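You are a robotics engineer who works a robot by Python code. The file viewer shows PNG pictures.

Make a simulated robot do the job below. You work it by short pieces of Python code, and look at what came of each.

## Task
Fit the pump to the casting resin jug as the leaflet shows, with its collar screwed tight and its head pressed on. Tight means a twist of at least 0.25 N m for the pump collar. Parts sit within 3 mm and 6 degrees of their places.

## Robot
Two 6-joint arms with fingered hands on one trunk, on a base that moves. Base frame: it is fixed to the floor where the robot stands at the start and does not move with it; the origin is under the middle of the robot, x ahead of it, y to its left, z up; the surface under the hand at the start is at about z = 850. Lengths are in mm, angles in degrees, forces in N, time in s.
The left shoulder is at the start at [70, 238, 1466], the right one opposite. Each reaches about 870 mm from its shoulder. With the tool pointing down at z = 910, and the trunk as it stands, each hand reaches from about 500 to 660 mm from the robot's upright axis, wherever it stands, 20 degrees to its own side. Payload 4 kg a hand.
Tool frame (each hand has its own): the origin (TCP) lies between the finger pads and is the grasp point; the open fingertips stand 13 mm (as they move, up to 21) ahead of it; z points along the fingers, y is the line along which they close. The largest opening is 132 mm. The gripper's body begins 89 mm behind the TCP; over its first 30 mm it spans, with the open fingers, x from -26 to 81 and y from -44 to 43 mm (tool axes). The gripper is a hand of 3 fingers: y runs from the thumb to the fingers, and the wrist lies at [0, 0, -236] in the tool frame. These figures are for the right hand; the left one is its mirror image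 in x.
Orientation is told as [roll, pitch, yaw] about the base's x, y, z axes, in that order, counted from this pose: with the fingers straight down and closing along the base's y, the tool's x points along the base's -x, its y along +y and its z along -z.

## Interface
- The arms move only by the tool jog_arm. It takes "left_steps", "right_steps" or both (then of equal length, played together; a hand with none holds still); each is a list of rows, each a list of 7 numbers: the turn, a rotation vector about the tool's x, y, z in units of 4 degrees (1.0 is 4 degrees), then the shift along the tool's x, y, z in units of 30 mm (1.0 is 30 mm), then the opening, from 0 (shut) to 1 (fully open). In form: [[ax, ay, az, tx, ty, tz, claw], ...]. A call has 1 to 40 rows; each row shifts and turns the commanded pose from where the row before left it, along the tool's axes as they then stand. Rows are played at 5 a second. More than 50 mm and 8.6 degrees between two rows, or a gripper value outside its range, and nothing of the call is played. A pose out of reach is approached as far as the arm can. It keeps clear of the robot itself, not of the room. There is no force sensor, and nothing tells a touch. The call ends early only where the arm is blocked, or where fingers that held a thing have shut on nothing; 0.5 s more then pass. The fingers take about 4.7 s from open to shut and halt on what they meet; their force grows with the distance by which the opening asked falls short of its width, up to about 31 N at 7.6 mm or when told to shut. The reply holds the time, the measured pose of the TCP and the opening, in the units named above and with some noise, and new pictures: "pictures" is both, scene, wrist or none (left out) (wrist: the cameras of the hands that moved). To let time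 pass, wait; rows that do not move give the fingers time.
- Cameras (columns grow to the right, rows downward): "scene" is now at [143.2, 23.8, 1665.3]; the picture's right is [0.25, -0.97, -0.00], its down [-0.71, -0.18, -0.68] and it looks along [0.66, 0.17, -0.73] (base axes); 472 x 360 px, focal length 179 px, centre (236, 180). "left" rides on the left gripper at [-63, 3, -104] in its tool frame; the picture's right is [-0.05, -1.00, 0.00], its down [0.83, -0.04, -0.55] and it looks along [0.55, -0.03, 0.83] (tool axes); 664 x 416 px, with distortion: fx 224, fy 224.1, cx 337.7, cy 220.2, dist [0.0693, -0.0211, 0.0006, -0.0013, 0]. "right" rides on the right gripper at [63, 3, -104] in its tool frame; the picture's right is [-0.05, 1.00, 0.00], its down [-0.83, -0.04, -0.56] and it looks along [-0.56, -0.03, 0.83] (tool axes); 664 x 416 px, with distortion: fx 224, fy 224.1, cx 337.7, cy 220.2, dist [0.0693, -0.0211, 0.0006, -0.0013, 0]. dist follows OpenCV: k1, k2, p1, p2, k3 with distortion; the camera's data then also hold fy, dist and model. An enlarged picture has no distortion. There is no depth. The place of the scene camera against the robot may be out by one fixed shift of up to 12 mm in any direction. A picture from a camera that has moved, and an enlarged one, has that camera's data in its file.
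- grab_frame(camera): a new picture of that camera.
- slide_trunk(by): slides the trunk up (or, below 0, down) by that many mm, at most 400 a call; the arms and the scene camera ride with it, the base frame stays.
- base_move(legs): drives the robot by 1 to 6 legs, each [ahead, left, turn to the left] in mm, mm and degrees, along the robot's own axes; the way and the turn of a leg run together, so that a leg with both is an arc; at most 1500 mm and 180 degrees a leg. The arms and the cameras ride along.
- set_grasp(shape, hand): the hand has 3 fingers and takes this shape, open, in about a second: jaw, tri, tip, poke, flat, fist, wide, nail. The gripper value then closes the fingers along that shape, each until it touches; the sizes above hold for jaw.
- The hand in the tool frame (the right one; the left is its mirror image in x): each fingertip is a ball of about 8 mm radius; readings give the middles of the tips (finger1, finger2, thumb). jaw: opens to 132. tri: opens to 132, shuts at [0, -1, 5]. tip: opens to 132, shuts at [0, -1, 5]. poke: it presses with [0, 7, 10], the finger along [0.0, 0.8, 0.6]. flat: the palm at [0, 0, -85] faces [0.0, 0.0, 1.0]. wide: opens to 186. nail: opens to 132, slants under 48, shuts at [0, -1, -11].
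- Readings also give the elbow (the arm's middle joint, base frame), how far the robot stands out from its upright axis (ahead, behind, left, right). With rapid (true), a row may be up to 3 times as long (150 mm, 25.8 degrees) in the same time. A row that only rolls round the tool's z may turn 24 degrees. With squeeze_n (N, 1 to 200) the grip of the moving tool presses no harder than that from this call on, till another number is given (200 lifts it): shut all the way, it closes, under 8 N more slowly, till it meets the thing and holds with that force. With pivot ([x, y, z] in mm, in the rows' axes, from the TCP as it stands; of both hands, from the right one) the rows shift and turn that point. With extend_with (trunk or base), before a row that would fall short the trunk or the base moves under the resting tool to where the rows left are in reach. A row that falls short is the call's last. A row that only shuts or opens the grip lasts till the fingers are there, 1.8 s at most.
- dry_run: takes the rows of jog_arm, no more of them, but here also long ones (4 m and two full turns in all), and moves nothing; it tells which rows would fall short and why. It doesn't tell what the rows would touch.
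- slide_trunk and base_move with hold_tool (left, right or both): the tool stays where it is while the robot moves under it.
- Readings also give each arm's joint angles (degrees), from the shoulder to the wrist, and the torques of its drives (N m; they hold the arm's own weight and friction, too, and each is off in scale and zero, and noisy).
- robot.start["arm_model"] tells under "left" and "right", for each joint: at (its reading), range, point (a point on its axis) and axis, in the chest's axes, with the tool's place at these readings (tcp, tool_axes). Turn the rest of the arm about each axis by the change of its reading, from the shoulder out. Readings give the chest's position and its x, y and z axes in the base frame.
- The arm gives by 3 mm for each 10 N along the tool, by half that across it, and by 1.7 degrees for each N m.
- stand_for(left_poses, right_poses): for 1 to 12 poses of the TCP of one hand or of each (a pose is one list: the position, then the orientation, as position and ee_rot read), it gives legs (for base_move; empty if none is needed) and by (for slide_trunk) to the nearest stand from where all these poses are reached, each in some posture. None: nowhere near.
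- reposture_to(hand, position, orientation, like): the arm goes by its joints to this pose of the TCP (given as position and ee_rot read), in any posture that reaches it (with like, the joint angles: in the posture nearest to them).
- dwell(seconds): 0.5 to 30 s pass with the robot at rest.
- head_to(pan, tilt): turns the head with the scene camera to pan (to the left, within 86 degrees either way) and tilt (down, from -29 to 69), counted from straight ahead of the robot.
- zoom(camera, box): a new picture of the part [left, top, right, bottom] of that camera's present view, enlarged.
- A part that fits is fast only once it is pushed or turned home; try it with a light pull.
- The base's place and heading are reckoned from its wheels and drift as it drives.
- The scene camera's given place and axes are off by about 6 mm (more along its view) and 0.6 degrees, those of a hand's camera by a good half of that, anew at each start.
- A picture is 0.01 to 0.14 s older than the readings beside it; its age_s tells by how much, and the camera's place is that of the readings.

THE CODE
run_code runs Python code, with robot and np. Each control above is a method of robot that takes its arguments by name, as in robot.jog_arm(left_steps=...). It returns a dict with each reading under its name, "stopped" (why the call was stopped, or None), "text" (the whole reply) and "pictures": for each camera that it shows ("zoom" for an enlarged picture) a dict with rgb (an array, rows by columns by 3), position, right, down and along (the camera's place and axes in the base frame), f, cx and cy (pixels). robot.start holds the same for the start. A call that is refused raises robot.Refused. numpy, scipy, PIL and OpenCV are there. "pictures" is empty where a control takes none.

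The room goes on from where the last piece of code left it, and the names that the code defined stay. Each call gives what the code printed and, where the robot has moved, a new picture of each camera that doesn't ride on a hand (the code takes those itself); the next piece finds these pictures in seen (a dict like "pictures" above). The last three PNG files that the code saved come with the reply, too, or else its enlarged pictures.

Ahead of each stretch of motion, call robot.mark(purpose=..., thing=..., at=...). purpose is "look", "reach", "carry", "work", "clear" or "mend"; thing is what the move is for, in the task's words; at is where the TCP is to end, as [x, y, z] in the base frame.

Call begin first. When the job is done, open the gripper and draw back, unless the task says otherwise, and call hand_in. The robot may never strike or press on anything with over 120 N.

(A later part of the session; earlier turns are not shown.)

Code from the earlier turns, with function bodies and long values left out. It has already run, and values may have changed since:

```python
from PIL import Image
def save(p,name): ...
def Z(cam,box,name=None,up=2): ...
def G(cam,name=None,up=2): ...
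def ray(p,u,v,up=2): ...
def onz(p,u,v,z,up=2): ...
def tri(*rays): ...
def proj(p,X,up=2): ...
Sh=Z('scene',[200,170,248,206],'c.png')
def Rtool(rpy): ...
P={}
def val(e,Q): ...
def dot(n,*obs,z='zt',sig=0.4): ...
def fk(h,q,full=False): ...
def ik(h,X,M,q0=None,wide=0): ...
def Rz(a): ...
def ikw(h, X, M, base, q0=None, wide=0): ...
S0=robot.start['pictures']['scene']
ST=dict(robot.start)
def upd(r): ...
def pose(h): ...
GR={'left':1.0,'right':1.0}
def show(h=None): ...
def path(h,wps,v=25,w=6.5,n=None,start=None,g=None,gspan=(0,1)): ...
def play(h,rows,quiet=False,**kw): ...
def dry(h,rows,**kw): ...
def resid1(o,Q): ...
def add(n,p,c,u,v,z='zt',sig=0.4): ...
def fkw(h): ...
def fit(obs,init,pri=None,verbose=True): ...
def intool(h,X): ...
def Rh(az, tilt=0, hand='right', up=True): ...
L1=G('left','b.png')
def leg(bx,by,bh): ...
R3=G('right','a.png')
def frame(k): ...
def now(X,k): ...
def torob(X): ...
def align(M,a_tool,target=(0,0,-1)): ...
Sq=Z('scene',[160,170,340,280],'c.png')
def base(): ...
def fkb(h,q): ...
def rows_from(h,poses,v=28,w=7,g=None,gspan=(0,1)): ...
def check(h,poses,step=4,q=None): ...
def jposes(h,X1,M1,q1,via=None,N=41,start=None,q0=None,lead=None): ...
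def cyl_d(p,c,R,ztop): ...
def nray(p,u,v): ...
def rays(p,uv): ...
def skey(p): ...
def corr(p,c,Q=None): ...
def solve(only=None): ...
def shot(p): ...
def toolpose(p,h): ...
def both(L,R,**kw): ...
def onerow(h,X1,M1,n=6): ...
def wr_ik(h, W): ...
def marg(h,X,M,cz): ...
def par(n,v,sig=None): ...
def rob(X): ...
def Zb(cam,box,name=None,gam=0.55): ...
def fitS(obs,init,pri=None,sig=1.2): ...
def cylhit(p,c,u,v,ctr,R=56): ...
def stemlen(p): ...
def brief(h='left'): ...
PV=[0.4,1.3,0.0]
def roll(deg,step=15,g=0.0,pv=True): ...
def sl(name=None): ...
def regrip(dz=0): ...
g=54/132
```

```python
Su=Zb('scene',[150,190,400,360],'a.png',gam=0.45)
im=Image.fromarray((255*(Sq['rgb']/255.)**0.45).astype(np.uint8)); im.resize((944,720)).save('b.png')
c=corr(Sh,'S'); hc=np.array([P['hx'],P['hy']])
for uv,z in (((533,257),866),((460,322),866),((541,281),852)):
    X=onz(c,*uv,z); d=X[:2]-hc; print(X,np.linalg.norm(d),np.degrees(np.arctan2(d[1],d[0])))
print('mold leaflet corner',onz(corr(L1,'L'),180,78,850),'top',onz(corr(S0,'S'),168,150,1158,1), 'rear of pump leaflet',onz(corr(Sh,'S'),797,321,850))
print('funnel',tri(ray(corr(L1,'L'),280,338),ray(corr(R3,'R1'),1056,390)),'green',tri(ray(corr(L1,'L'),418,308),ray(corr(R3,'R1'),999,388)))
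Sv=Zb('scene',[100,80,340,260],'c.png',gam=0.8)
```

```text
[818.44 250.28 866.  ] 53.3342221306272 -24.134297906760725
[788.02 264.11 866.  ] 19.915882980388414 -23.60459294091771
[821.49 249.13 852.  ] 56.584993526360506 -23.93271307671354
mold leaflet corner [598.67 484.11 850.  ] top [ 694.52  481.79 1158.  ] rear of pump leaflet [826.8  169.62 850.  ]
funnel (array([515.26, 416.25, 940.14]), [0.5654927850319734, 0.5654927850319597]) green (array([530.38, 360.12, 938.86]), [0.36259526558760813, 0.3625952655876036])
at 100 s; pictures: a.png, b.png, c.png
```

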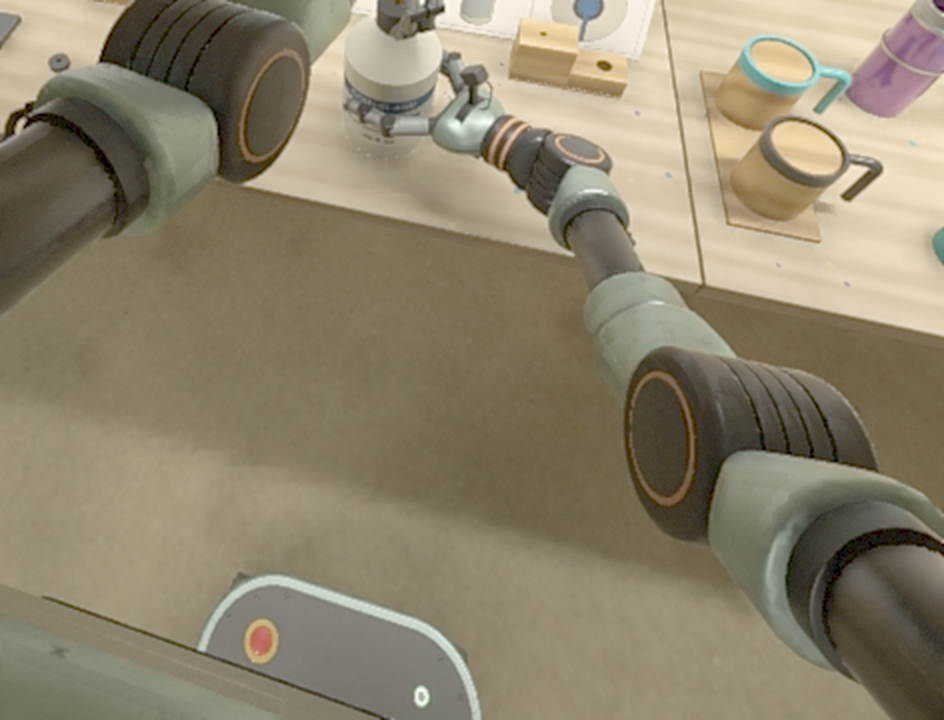

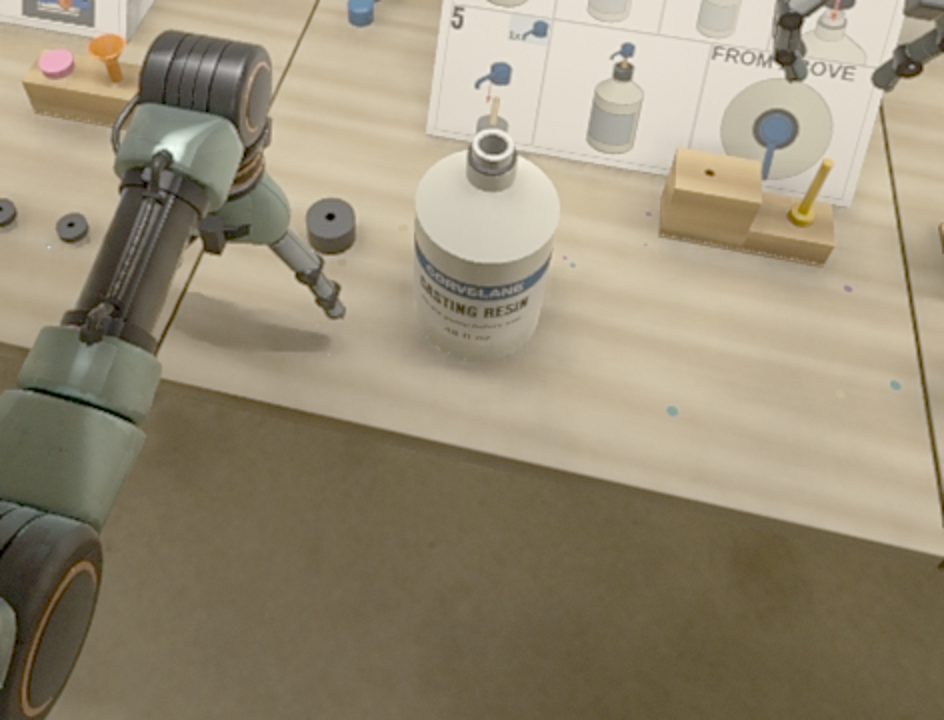

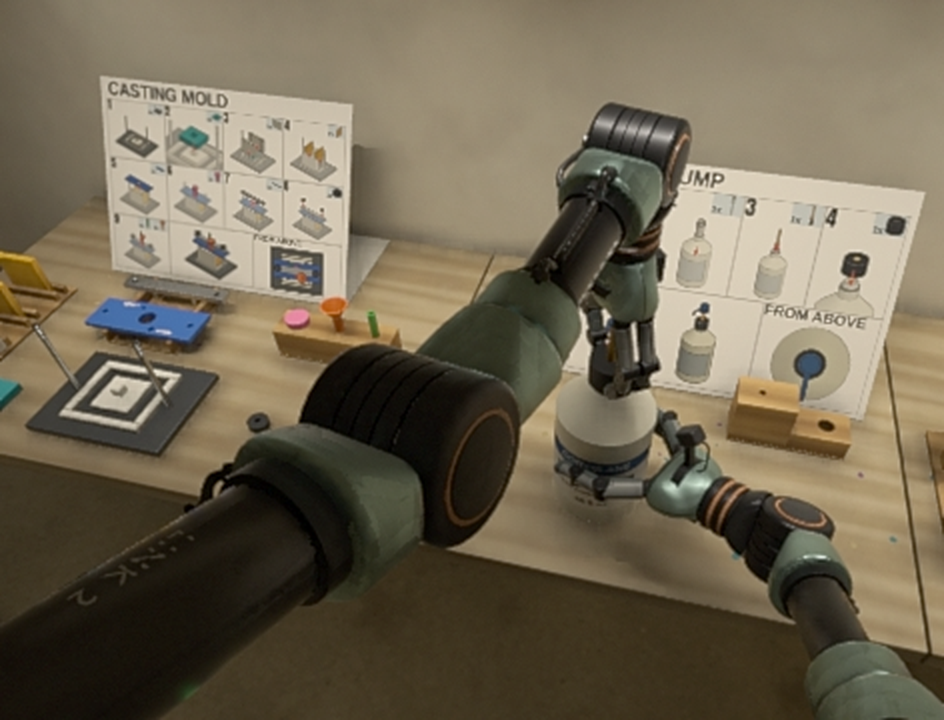

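```python
b=base(); HN=now([P['hx'],P['hy'],0],3)+[2,-0.8,0]; JN=np.array([481.3,-26.4,0])
hp=-10; sh=HN-550*np.array([np.cos(np.radians(10)),np.sin(np.radians(10)),0]); chest=sh-Rz(hp)@[66,238,0]; hr_=Rz(hp).T@(HN-chest); print(HN,chest,hr_)
Lrob=np.array([hr_[0],hr_[1],1000]); Rrob=np.array([470,-90,1090])
x,y,h=ST['robot x, y, heading']; off=Rz(b[2]).T@[b[0]-x,b[1]-y,0]; tb=chest-Rz(hp)@off; lg=leg(tb[0],tb[1],h+hp-b[2]); print(lg)
for t in np.linspace(0.001,1,6):
    th=np.radians(lg[2]*t); k=np.sin(th/2)/(th/2); p=np.array([x,y,0])+Rz(h+lg[2]*t/2)@np.array([lg[0],lg[1],0])*t*k; B=Rz(b[2]+lg[2]*t)
    print('L',(p+B@(off+Lrob)).round(0),'R',(p+B@(off+Rrob)).round(0),'jug dist',np.linalg.norm((p+B@(off+Rrob)-JN)[:2]).round(0))
ML=Rtool([0,0,155.5-hp+b[2]])
X,M=pose('left'); Xr,Mr=pose('right')
gl,gr=GR['left'],GR['right']; GR['left']=56/132;GR['right']=1.0
n=17
Lr=path('left',[(X+[0,0,32],None),(X+[0,0,42]-M[:,0]*55,None),(rob([630,260,1070]),None),(rob(Lrob),ML)],n=n,g=56)
Rr=path('right',[(Xr-Mr[:,2]*85,None),(rob(Rrob),Rh(50+b[2],0))],n=n,g=70,gspan=(0.5,1))
GR['left'],GR['right']=gl,gr
Lr=[[0,0,0,0,0,0,56/132]]+Lr; Rr=[[0,0,0,0,0,0,1.0]]+Rr
print(ikw('left',rob(Lrob),ML,b,q0=ST['left_joint angles']),ikw('left',rob(Lrob-[0,0,133]),ML,b,q0=ST['left_joint angles']),ikw('right',rob(Rrob),Rh(50+b[2],0),b,q0=ST['right_joint angles']))
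print(robot.dry_run(left_steps=Lr,right_steps=Rr)['text'])
```

```text
[772.54 262.28   0.  ] [124.57 -56.15   0.  ] [582.83 426.11   0.  ]
[277.3037733029342, 199.86990994482312, -24.454544700675736]
L [ 316.  293. 1000.] R [ 335. -235. 1090.] jug dist 255.0
L [ 407.  302. 1000.] R [ 382. -225. 1090.] jug dist 222.0
L [ 500.  304. 1000.] R [ 429. -219. 1090.] jug dist 200.0
L [ 592.  298. 1000.] R [ 477. -218. 1090.] jug dist 191.0
L [ 683.  284. 1000.] R [ 524. -220. 1090.] jug dist 198.0
L [ 773.  262. 1000.] R [ 572. -226. 1090.] jug dist 220.0
(array([  39.7 ,   23.02,    0.  ,   64.61,   18.22, -106.02, -114.54]), np.float64(3.1365011163079463e-13)) (array([  40.23,   18.99,    0.  ,   40.43,   14.5 ,  -82.65, -118.97]), np.float64(1.9186745994906024e-11)) (array([-17.16,   9.06,   0.  , 115.86,  90.56, -46.64,  11.8 ]), np.float64(2.86296203047472e-11))
left hand would fall short: row 6, 7 (row 6: joint 5 at its end (1 is at the shoulder); short by 26.0 mm and 0.0 degrees; another posture of the arm reaches the last pose; with extend_with the robot looks for a place from which the rows are in reach)
left fingertips at the last pose, as now bent (base frame): [[306.0, 270.0, 997.0], [330.0, 271.0, 997.0], [319.0, 324.0, 999.0]]
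right fingertips at the last pose, as now bent (base frame): [[387.0, -257.0, 1105.0], [387.0, -257.0, 1081.0], [276.0, -207.0, 1093.0]]
at 100 s; pictures: scene
```

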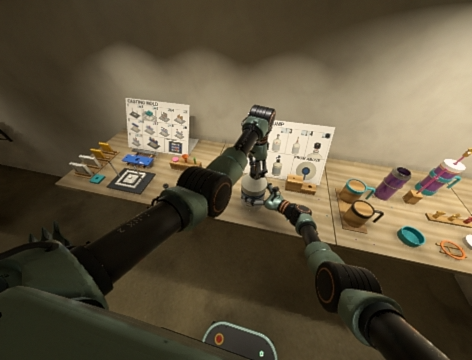

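```python
GR['left']=56/132
Lr=[[0,0,0,0,0,0,56/132]]+path('left',[(X+[0,0,32],None),(X+[0,0,36]+Rz(122)@[55,0,0],None),(rob([635,260,1050]),None),(rob(Lrob),ML)],n=n,g=56); GR['left']=gl
tx=robot.dry_run(left_steps=Lr,right_steps=Rr)['text']; print(tx)
if 'every row' in tx:
    robot.mark(purpose='clear',thing='pump collar',at=rob(Lrob).tolist())
    both(Lr,Rr)
    Sj2=Zb('scene',[225,150,305,210],'a.png'); Shd=Zb('scene',[205,140,253,176],'b.png'); R11=G('right','c.png')
    print(proj(corr(Shd,'S'),[HN[0],HN[1],872]))
```

```text
every row is in reach
left fingertips at the last pose, as now bent (base frame): [[306.0, 270.0, 997.0], [330.0, 271.0, 997.0], [319.0, 324.0, 999.0]]
right fingertips at the last pose, as now bent (base frame): [[387.0, -257.0, 1105.0], [387.0, -257.0, 1081.0], [276.0, -207.0, 1093.0]]
left [316.8, 298.0, 1002.6] [0.1, -0.1, 179.2] gap 56.2 tips [[-12.2, 35.5, 4.2], [11.7, 36.7, 4.7], [-0.5, -37.0, 4.6]] 
   q [41.0, 23.3, 0.0, 63.3, 18.1, -106.0, -115.9] tau [16.0, 4.63, -0.46, 6.42, -0.01, -0.09, -0.01]
right [333.2, -236.2, 1093.5] [12.0, 89.7, -102.8] gap 68.6 tips [[11.6, 43.1, 5.0], [-11.7, 41.2, 4.9], [0.5, -43.2, 4.2]] 
   q [-17.2, 9.9, 0.0, 116.9, 90.5, -46.9, 12.8] tau [3.4, 0.95, -0.22, 9.02, 0.52, 0.11, -0.05]
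t 105.2 stopped None base [-146.2, -270.4, 14.9] chest [-144.7, -266.1, 1383.8]
[[502.86 192.41]]
at 105 s; pictures: scene, a.png, b.png, c.png
```

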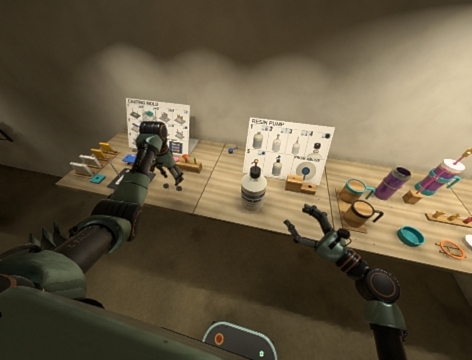

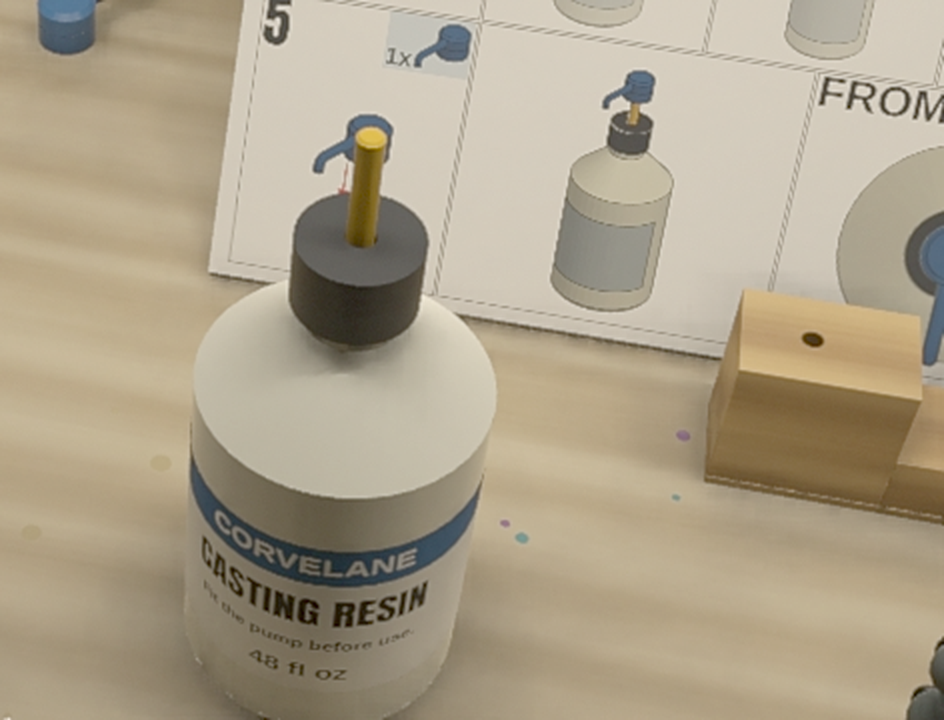

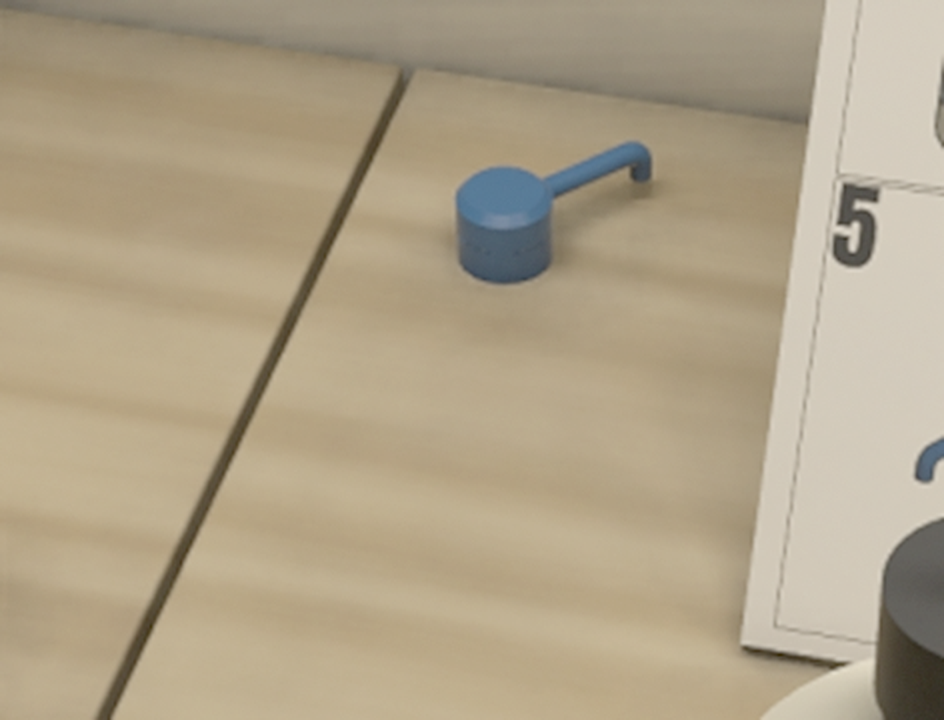

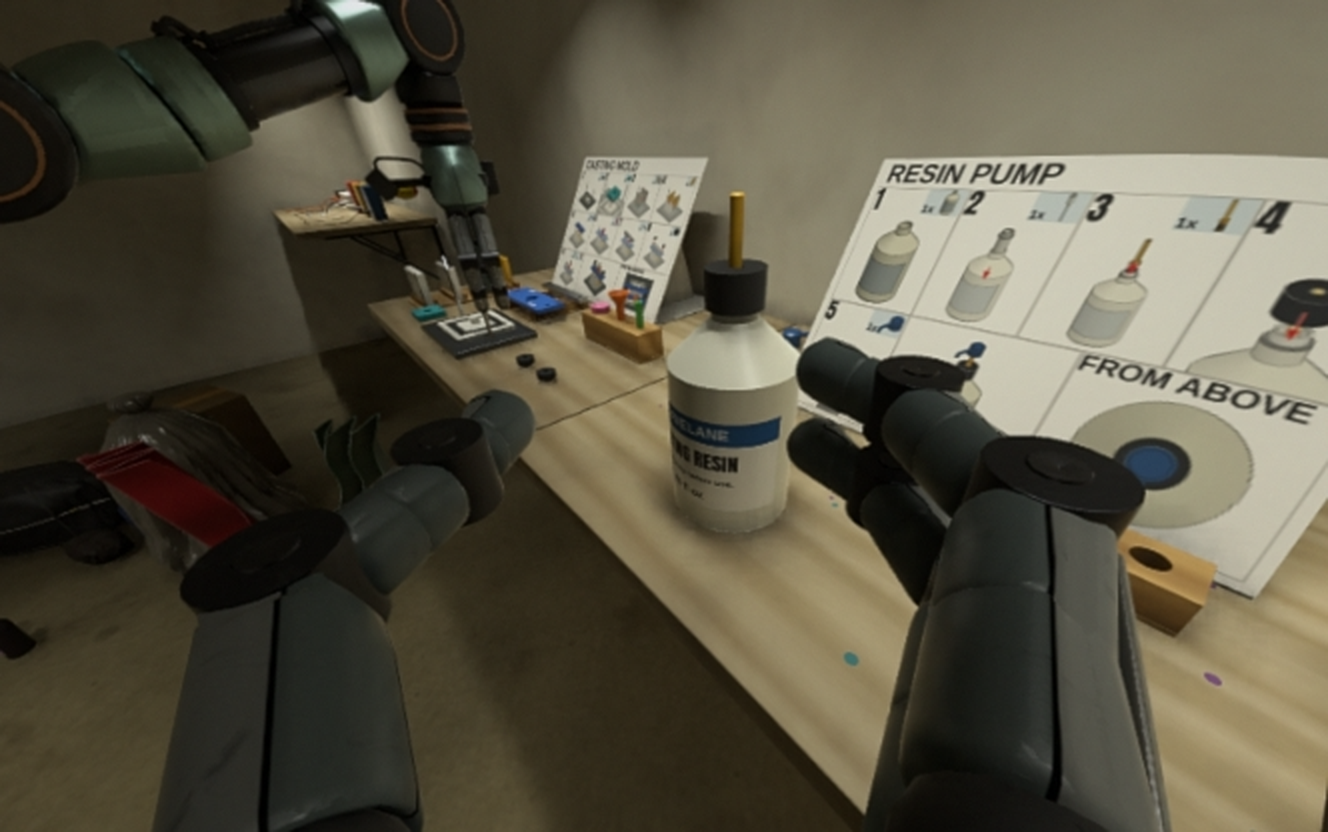

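```python
Rk=Zb('right',[335,85,405,175],'c.png')
robot.mark(purpose='reach',thing='pump head',at=[float(HN[0]),float(HN[1]),868])
r=upd(robot.base_move(legs=[lg])); show()
Lh=Zb('left',[290,110,400,200],'a.png',gam=0.8); Shd2=Zb('scene',[120,130,240,220],'b.png',gam=0.8)
```

```text
left [769.5, 282.3, 1002.1] [-0.1, 0.1, 155.8] gap 56.2 tips [[-12.2, 35.5, 4.2], [11.7, 36.7, 4.7], [-0.5, -37.0, 4.6]] 
   q [40.8, 23.3, 0.0, 63.7, 18.1, -105.9, -115.8] tau [15.03, 5.01, -0.38, 6.61, 0.09, -0.16, 0.07]
right [571.5, -214.6, 1093.1] [10.4, 89.7, -127.8] gap 68.9 tips [[11.6, 43.1, 5.0], [-11.7, 41.2, 4.9], [0.5, -43.2, 4.2]] 
   q [-17.2, 9.9, 0.0, 116.9, 90.5, -46.9, 12.8] tau [3.35, 1.95, -0.07, 9.64, 0.49, 0.19, -0.02]
t 108.1 stopped None base [119.5, -51.6, -8.8] chest [122.3, -55.2, 1382.9]
at 108 s; pictures: scene, c.png, a.png, b.png
```

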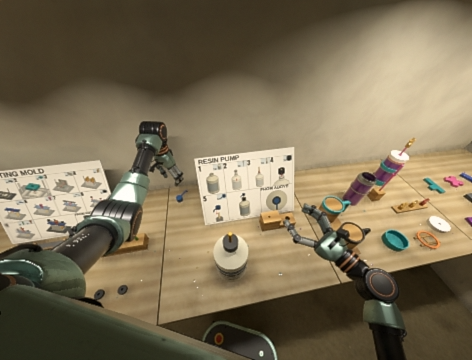

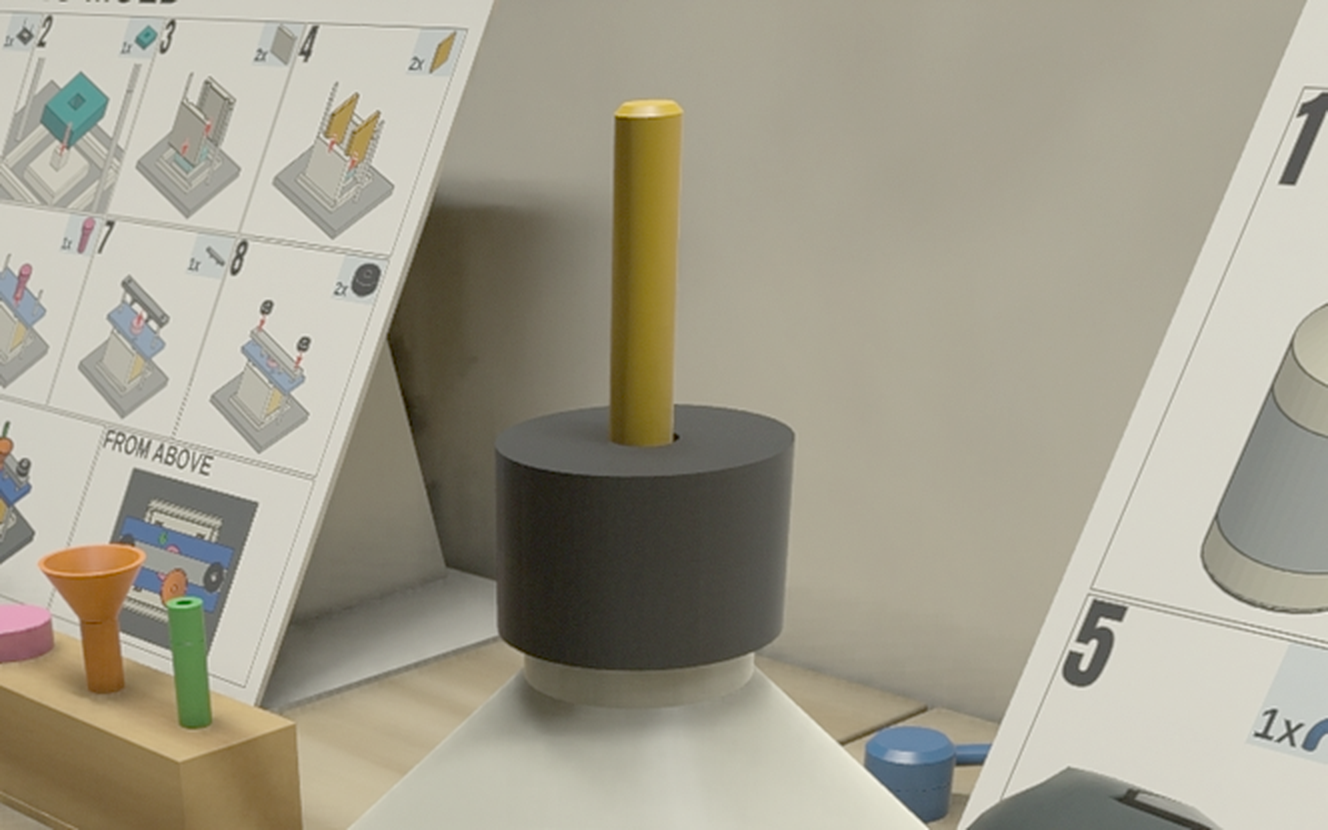

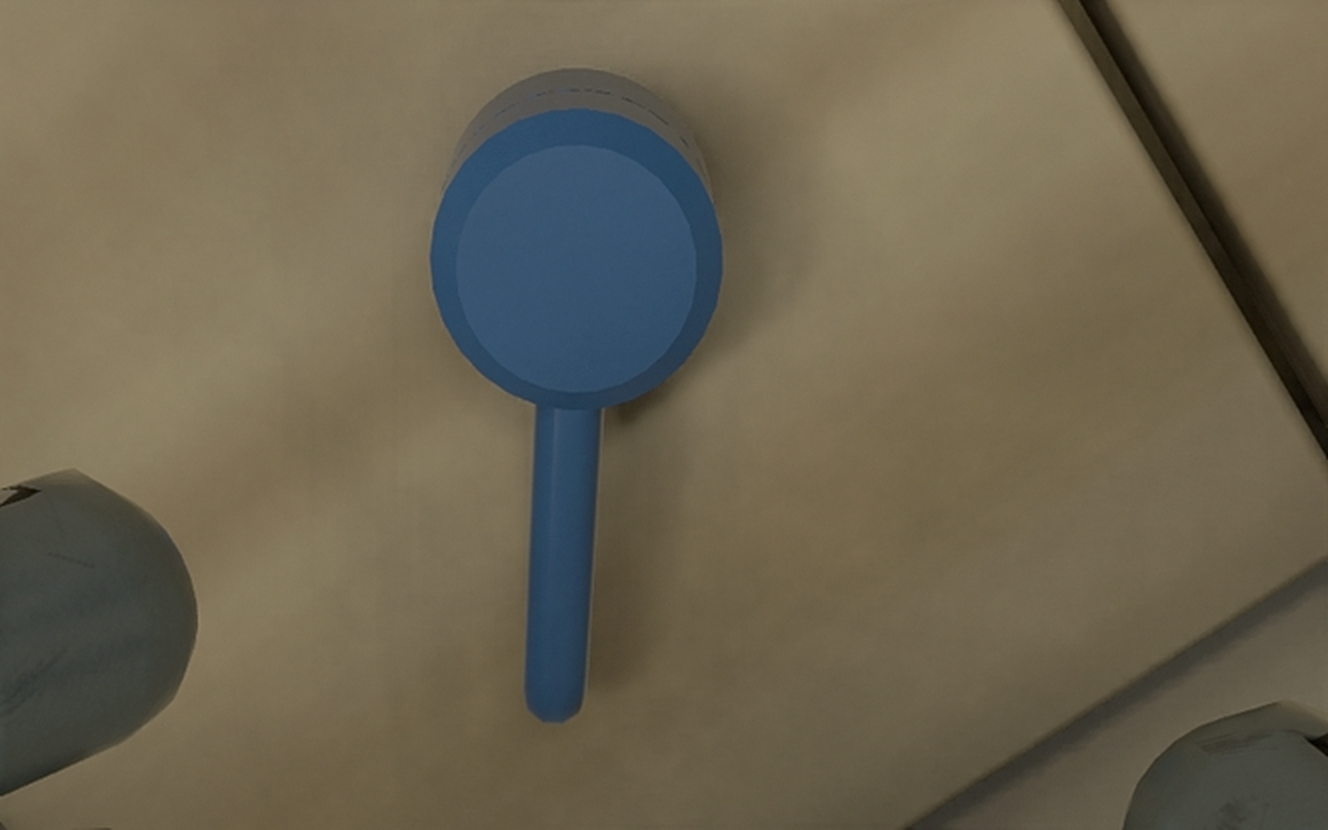

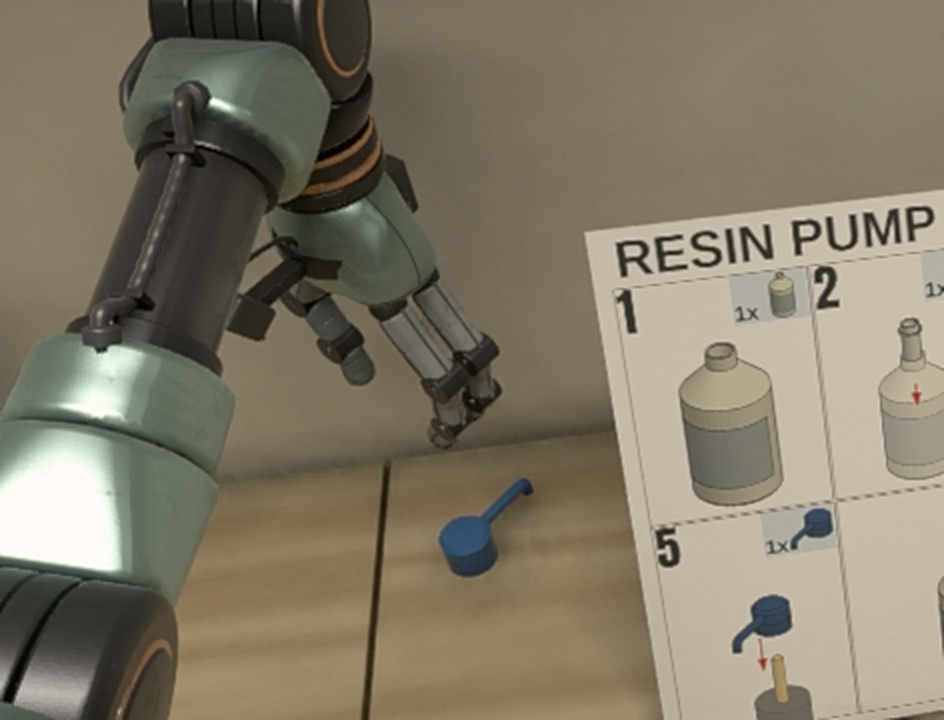

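```python
f=fit([('circ',Lh,'L',[(431,258),(722,258),(577,108),(575,409)],('x','y','z','r'),0.15),('circ',Lh,'L',[(577,68)],('x','y','zt','r'),0.15),('circ',Lh,'L',[(456,268),(697,268),(577,145),(575,392)],('x','y','z2','r2'),0.15)],dict(x=770,y=270,z=871,r=16,z2=874,r2=13))
tp=onz(corr(Lh,'L'),554,695,866); saz=np.degrees(np.arctan2(tp[1]-f['y'],tp[0]-f['x'])); print(saz,onz(corr(Shd2,'S'),465,537,873))
Mhd=Rtool([0,0,saz+180]); Xl,Ml=toolpose(Lh,'left')
Xg=np.array([f['x'],f['y'],867.5])-Mhd@[0,1.2,0]
rows=path('left',[(Xg+[0,0,45],Mhd),(Xg,None)],start=(Xl,Ml),g=48,v=20); r=dry('left',rows)
if 'every row' in r['text']:
    robot.mark(purpose='reach',thing='pump head',at=Xg.tolist())
    play('left',rows)
    Lh2=Zb('left',[270,140,410,290],'a.png',gam=0.8); Shd3=Zb('scene',[155,175,203,211],'b.png',gam=0.8)
```

```text
x=767.84±0.22; y=276.82±0.11; z=872.29±1.07; r=16.01±0.12; z2=875.64±1.00; r2=13.06±0.09 res [-0.21 -0.19  0.21  0.2  -0.    0.14  0.11 -0.13 -0.12]
-24.71019483566947 [766.84 277.17 873.  ]
9 every row is in reach
left fingertips at the last pose, as now bent (base frame): [[743.0, 249.0, 861.0], [765.0, 239.0, 861.0], [785.0, 310.0, 862.0]]
left [767.6, 277.9, 868.6] [0.0, 0.0, 155.6] gap 48.7 tips [[-12.0, 32.3, 5.1], [12.0, 31.7, 5.6], [-0.1, -33.5, 3.3]] 
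   q [40.6, 19.0, 0.0, 40.7, 14.4, -82.9, -120.2] tau [16.06, 3.7, -0.6, 6.26, -0.06, 0.04, 0.01]
t 110.9 stopped None base [119.5, -51.5, -8.8] chest [122.2, -55.2, 1382.9]
at 111 s; pictures: scene, a.png, b.png
```

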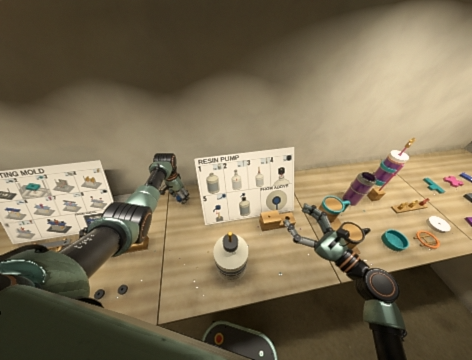

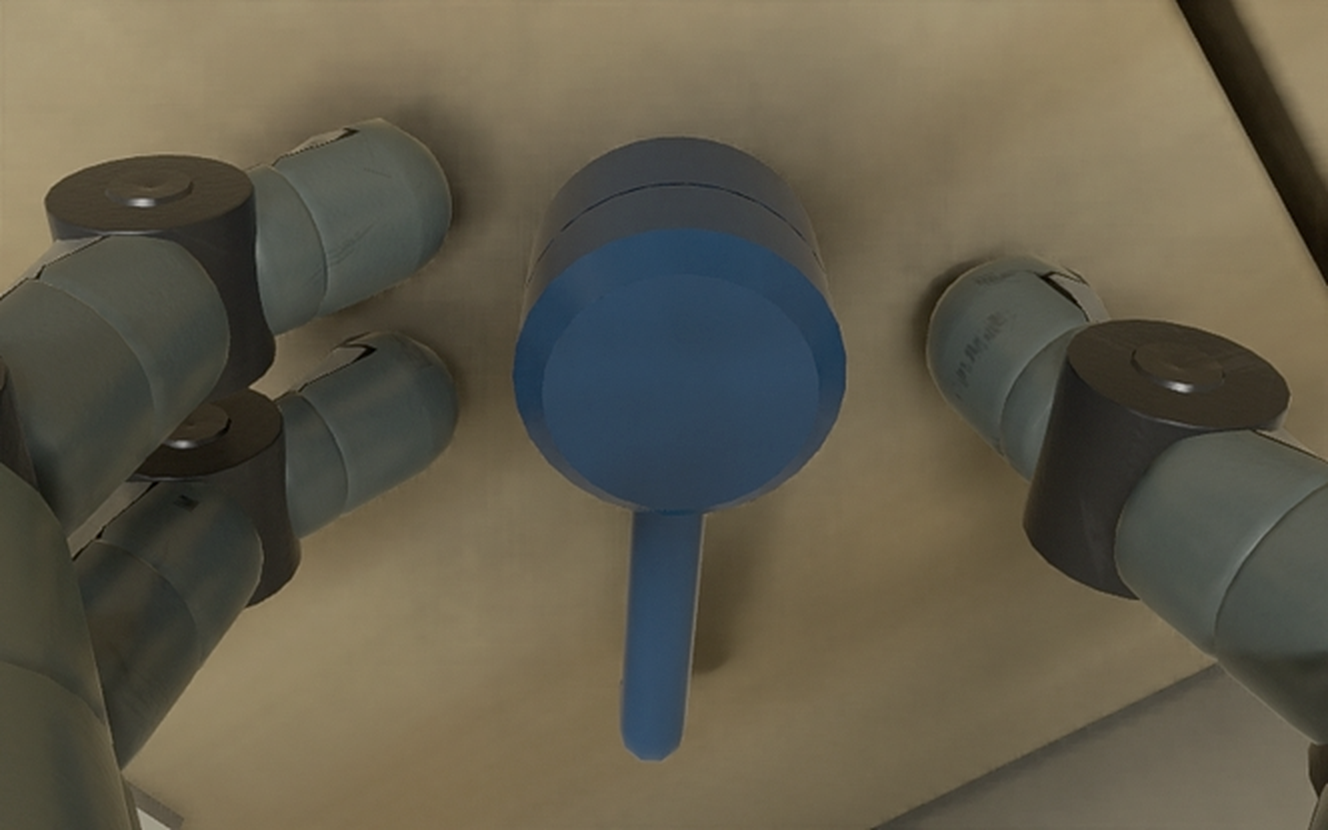

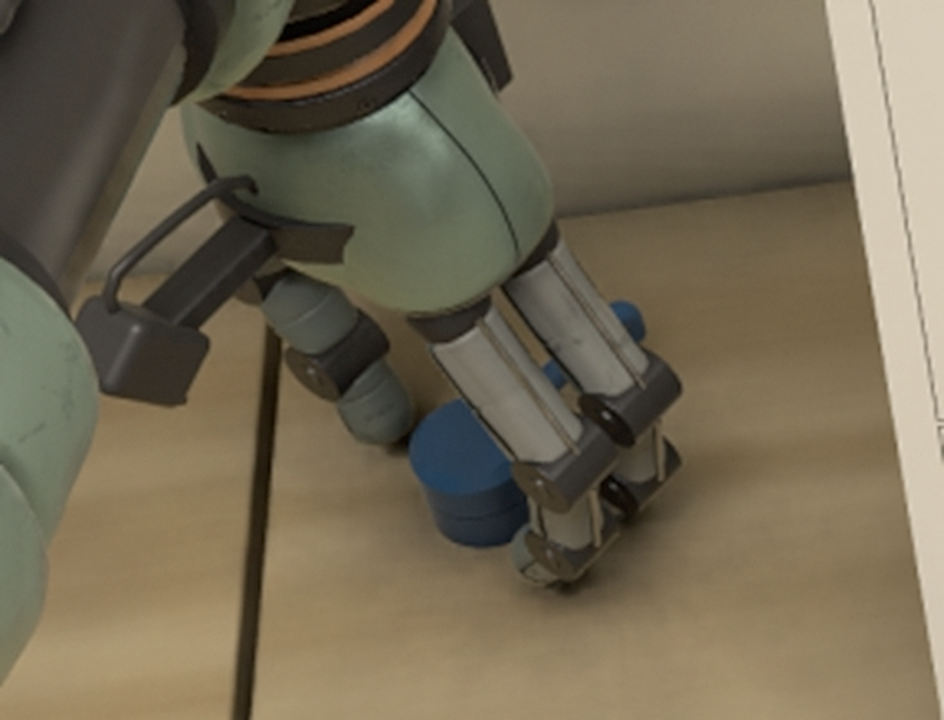

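```python
play('left',[[0,0,0,0,0,0,0.]],squeeze_n=200)
Lh3=Zb('left',[270,140,410,290],'a.png',gam=0.8)
Sx=Z('scene',[206,220,254,256]); im=Sx['rgb'].astype(float); m=((im[...,0]+im[...,1])/2>2.5*im[...,2])&(im[...,0]>130); vv,uu=np.nonzero(m)
JN=onz(corr(Sx,'S'),uu.mean(),vv.mean(),1119.5,1); print(JN,len(uu)); JN[2]=0
if 18<ST['left_finger_gap']<30 and np.linalg.norm(JN[:2]-[481,-20])<20:
    X,M=pose('left')
    robot.mark(purpose='carry',thing='pump head',at=[float(JN[0]),float(JN[1]),1125])
    play('left',path('left',[(X+[0,0,135],None)]))
    d=JN-rob([675,125,0]); x,y,h=ST['robot x, y, heading']; print(d)
    r=upd(robot.base_move(legs=[leg(x+d[0],y+d[1],h)])); show()
    Lh4=Zb('left',[270,140,410,290],'b.png',gam=0.8); R12=G('right','c.png')
```

```text
left [767.8, 277.8, 868.9] [0.0, 0.0, 155.5] gap 25.2 tips [[-11.7, 17.6, 5.0], [12.2, 17.4, 5.2], [0.2, -21.0, 3.2]] 
   q [40.6, 19.0, 0.0, 40.7, 14.4, -83.0, -120.2] tau [15.65, 4.8, -0.8, 5.95, 0.01, -0.04, 0.0]
t 112.7 stopped None base [119.5, -51.5, -8.8] chest [122.1, -55.2, 1382.9]
[ 482.74  -15.24 1119.5 ] 938
left [770.9, 278.4, 999.8] [0.0, 0.0, 155.6] gap 25.2 tips [[-11.7, 17.6, 5.0], [12.2, 17.4, 5.2], [0.2, -21.0, 3.2]] 
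   q [40.9, 22.8, 0.0, 63.6, 17.7, -105.8, -116.1] tau [15.83, 4.43, -0.21, 6.1, -0.04, -0.06, -0.08]
t 114.7 stopped None base [119.5, -51.5, -8.8] chest [122.1, -55.1, 1382.9]
[-325.53   19.33    0.  ]
left [437.2, 292.6, 1001.8] [-0.1, 0.0, 154.9] gap 25.2 tips [[-11.7, 17.6, 5.0], [12.2, 17.4, 5.2], [0.2, -21.0, 3.2]] 
   q [40.8, 22.8, 0.0, 63.7, 17.7, -105.9, -116.1] tau [16.3, 4.43, -0.78, 5.99, -0.06, 0.07, -0.09]
right [235.4, -197.7, 1092.6] [13.5, 89.6, -125.2] gap 68.9 tips [[11.6, 43.1, 5.0], [-11.7, 41.2, 4.9], [0.5, -43.2, 4.2]] 
   q [-17.1, 9.9, 0.0, 116.8, 90.5, -46.8, 12.9] tau [4.24, 1.4, -0.04, 8.97, 0.42, 0.06, 0.07]
t 117.5 stopped None base [-219.1, -32.8, -9.4] chest [-214.7, -32.2, 1384.0]
at 118 s; pictures: scene, a.png, b.png, c.png
```

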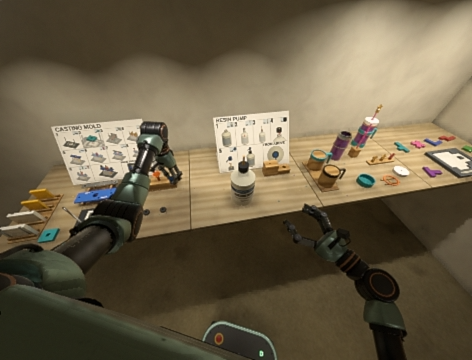

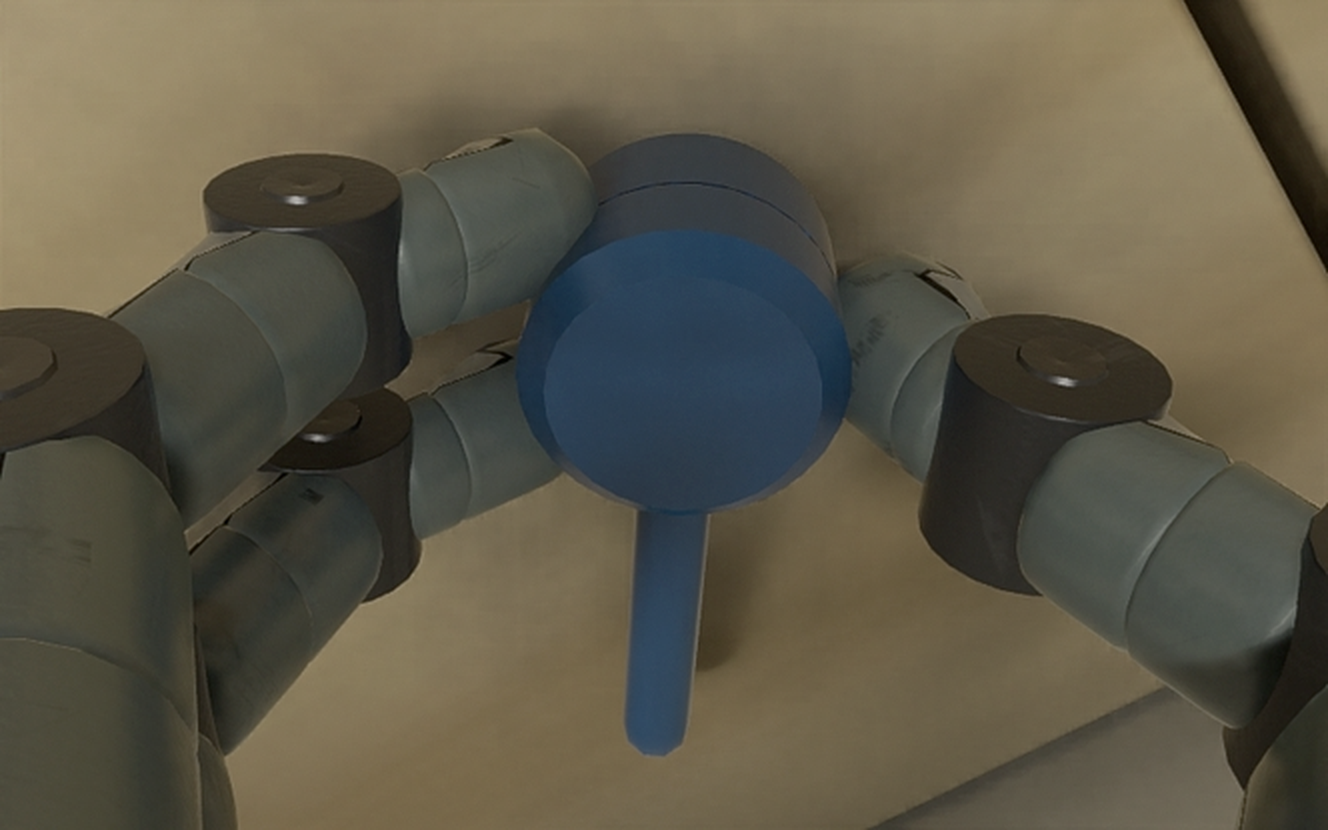

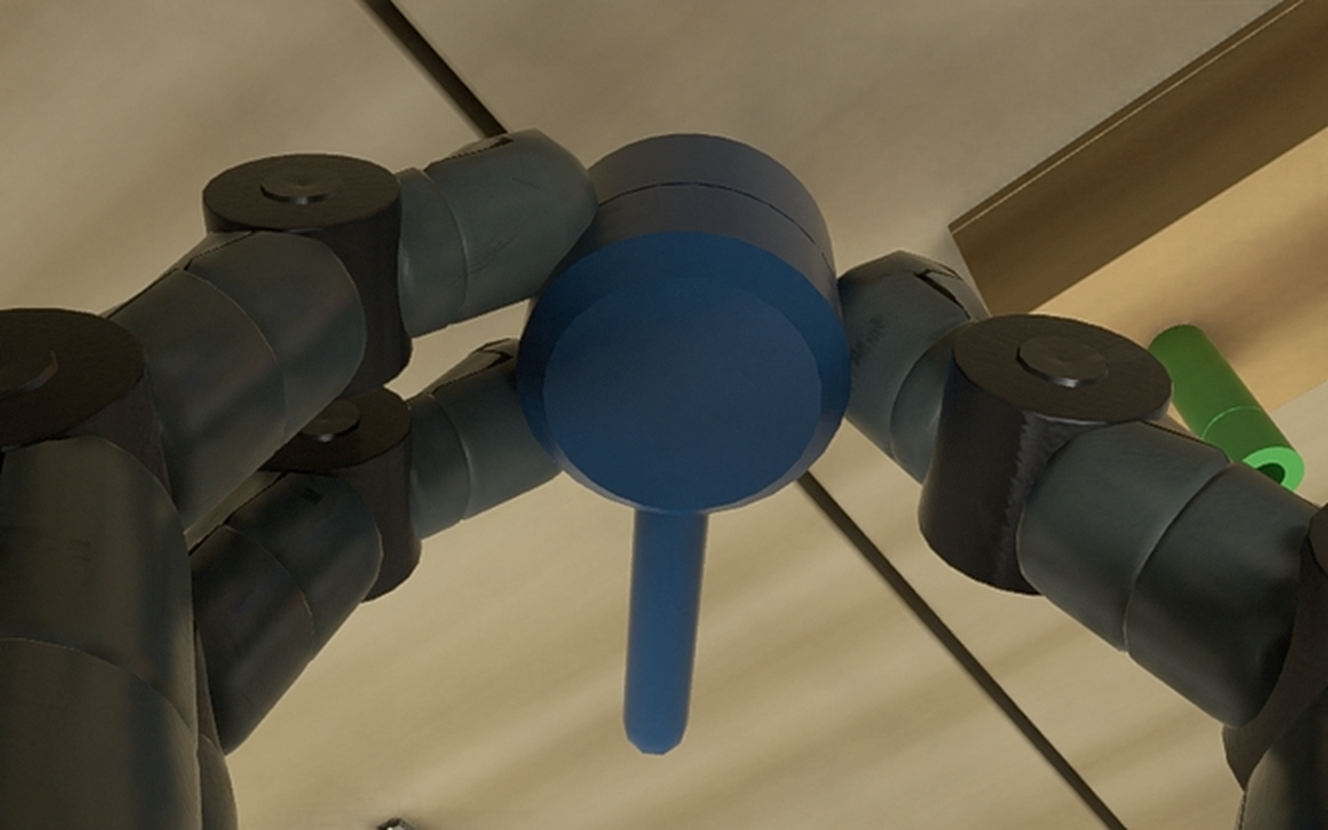

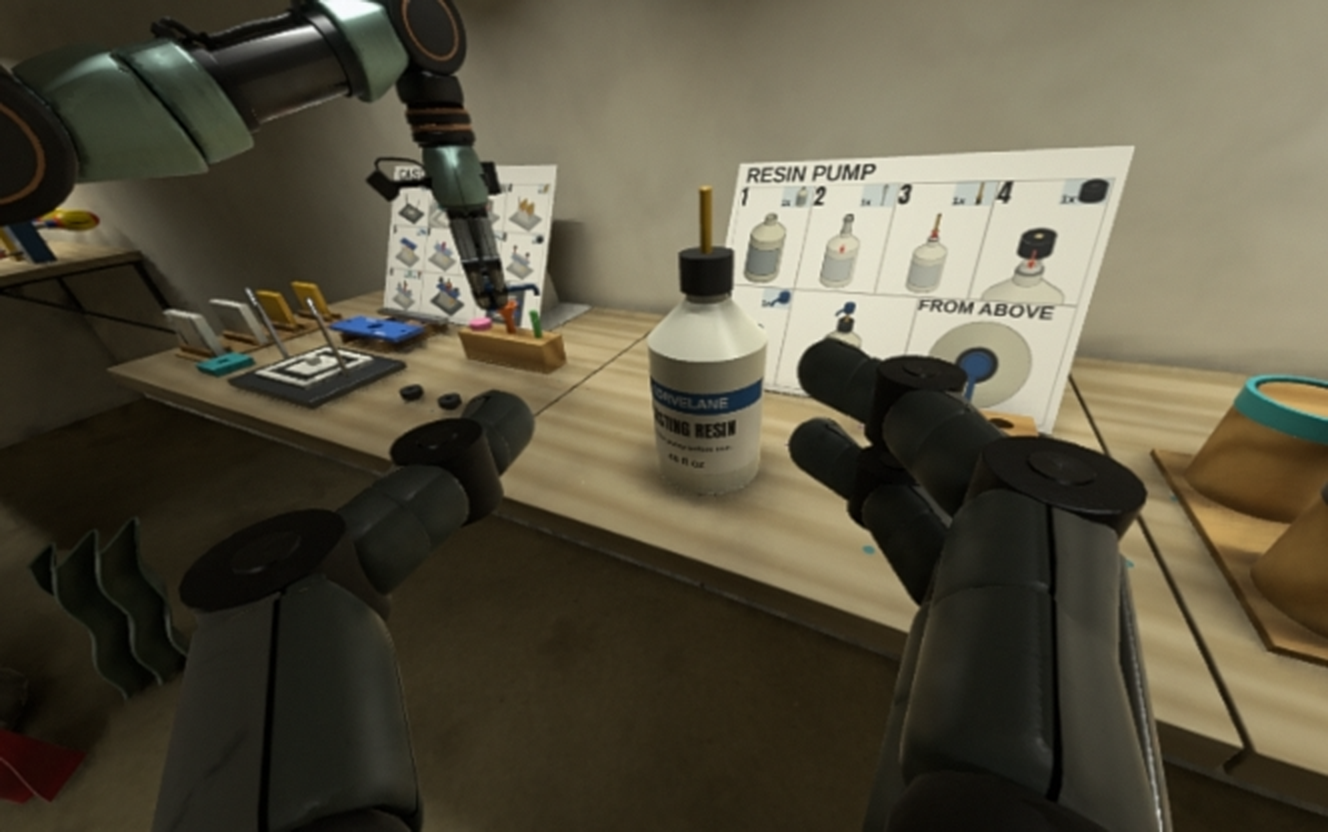

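```python
Rk2=Zb('right',[310,85,395,255],'a.png',gam=0.7); Sk2=Zb('scene',[215,145,295,205],'b.png',gam=0.7); Rk3=Zb('right',[325,80,385,155],'c.png',gam=0.7)
```

```text
at 118 s; pictures: a.png, b.png, c.png
```

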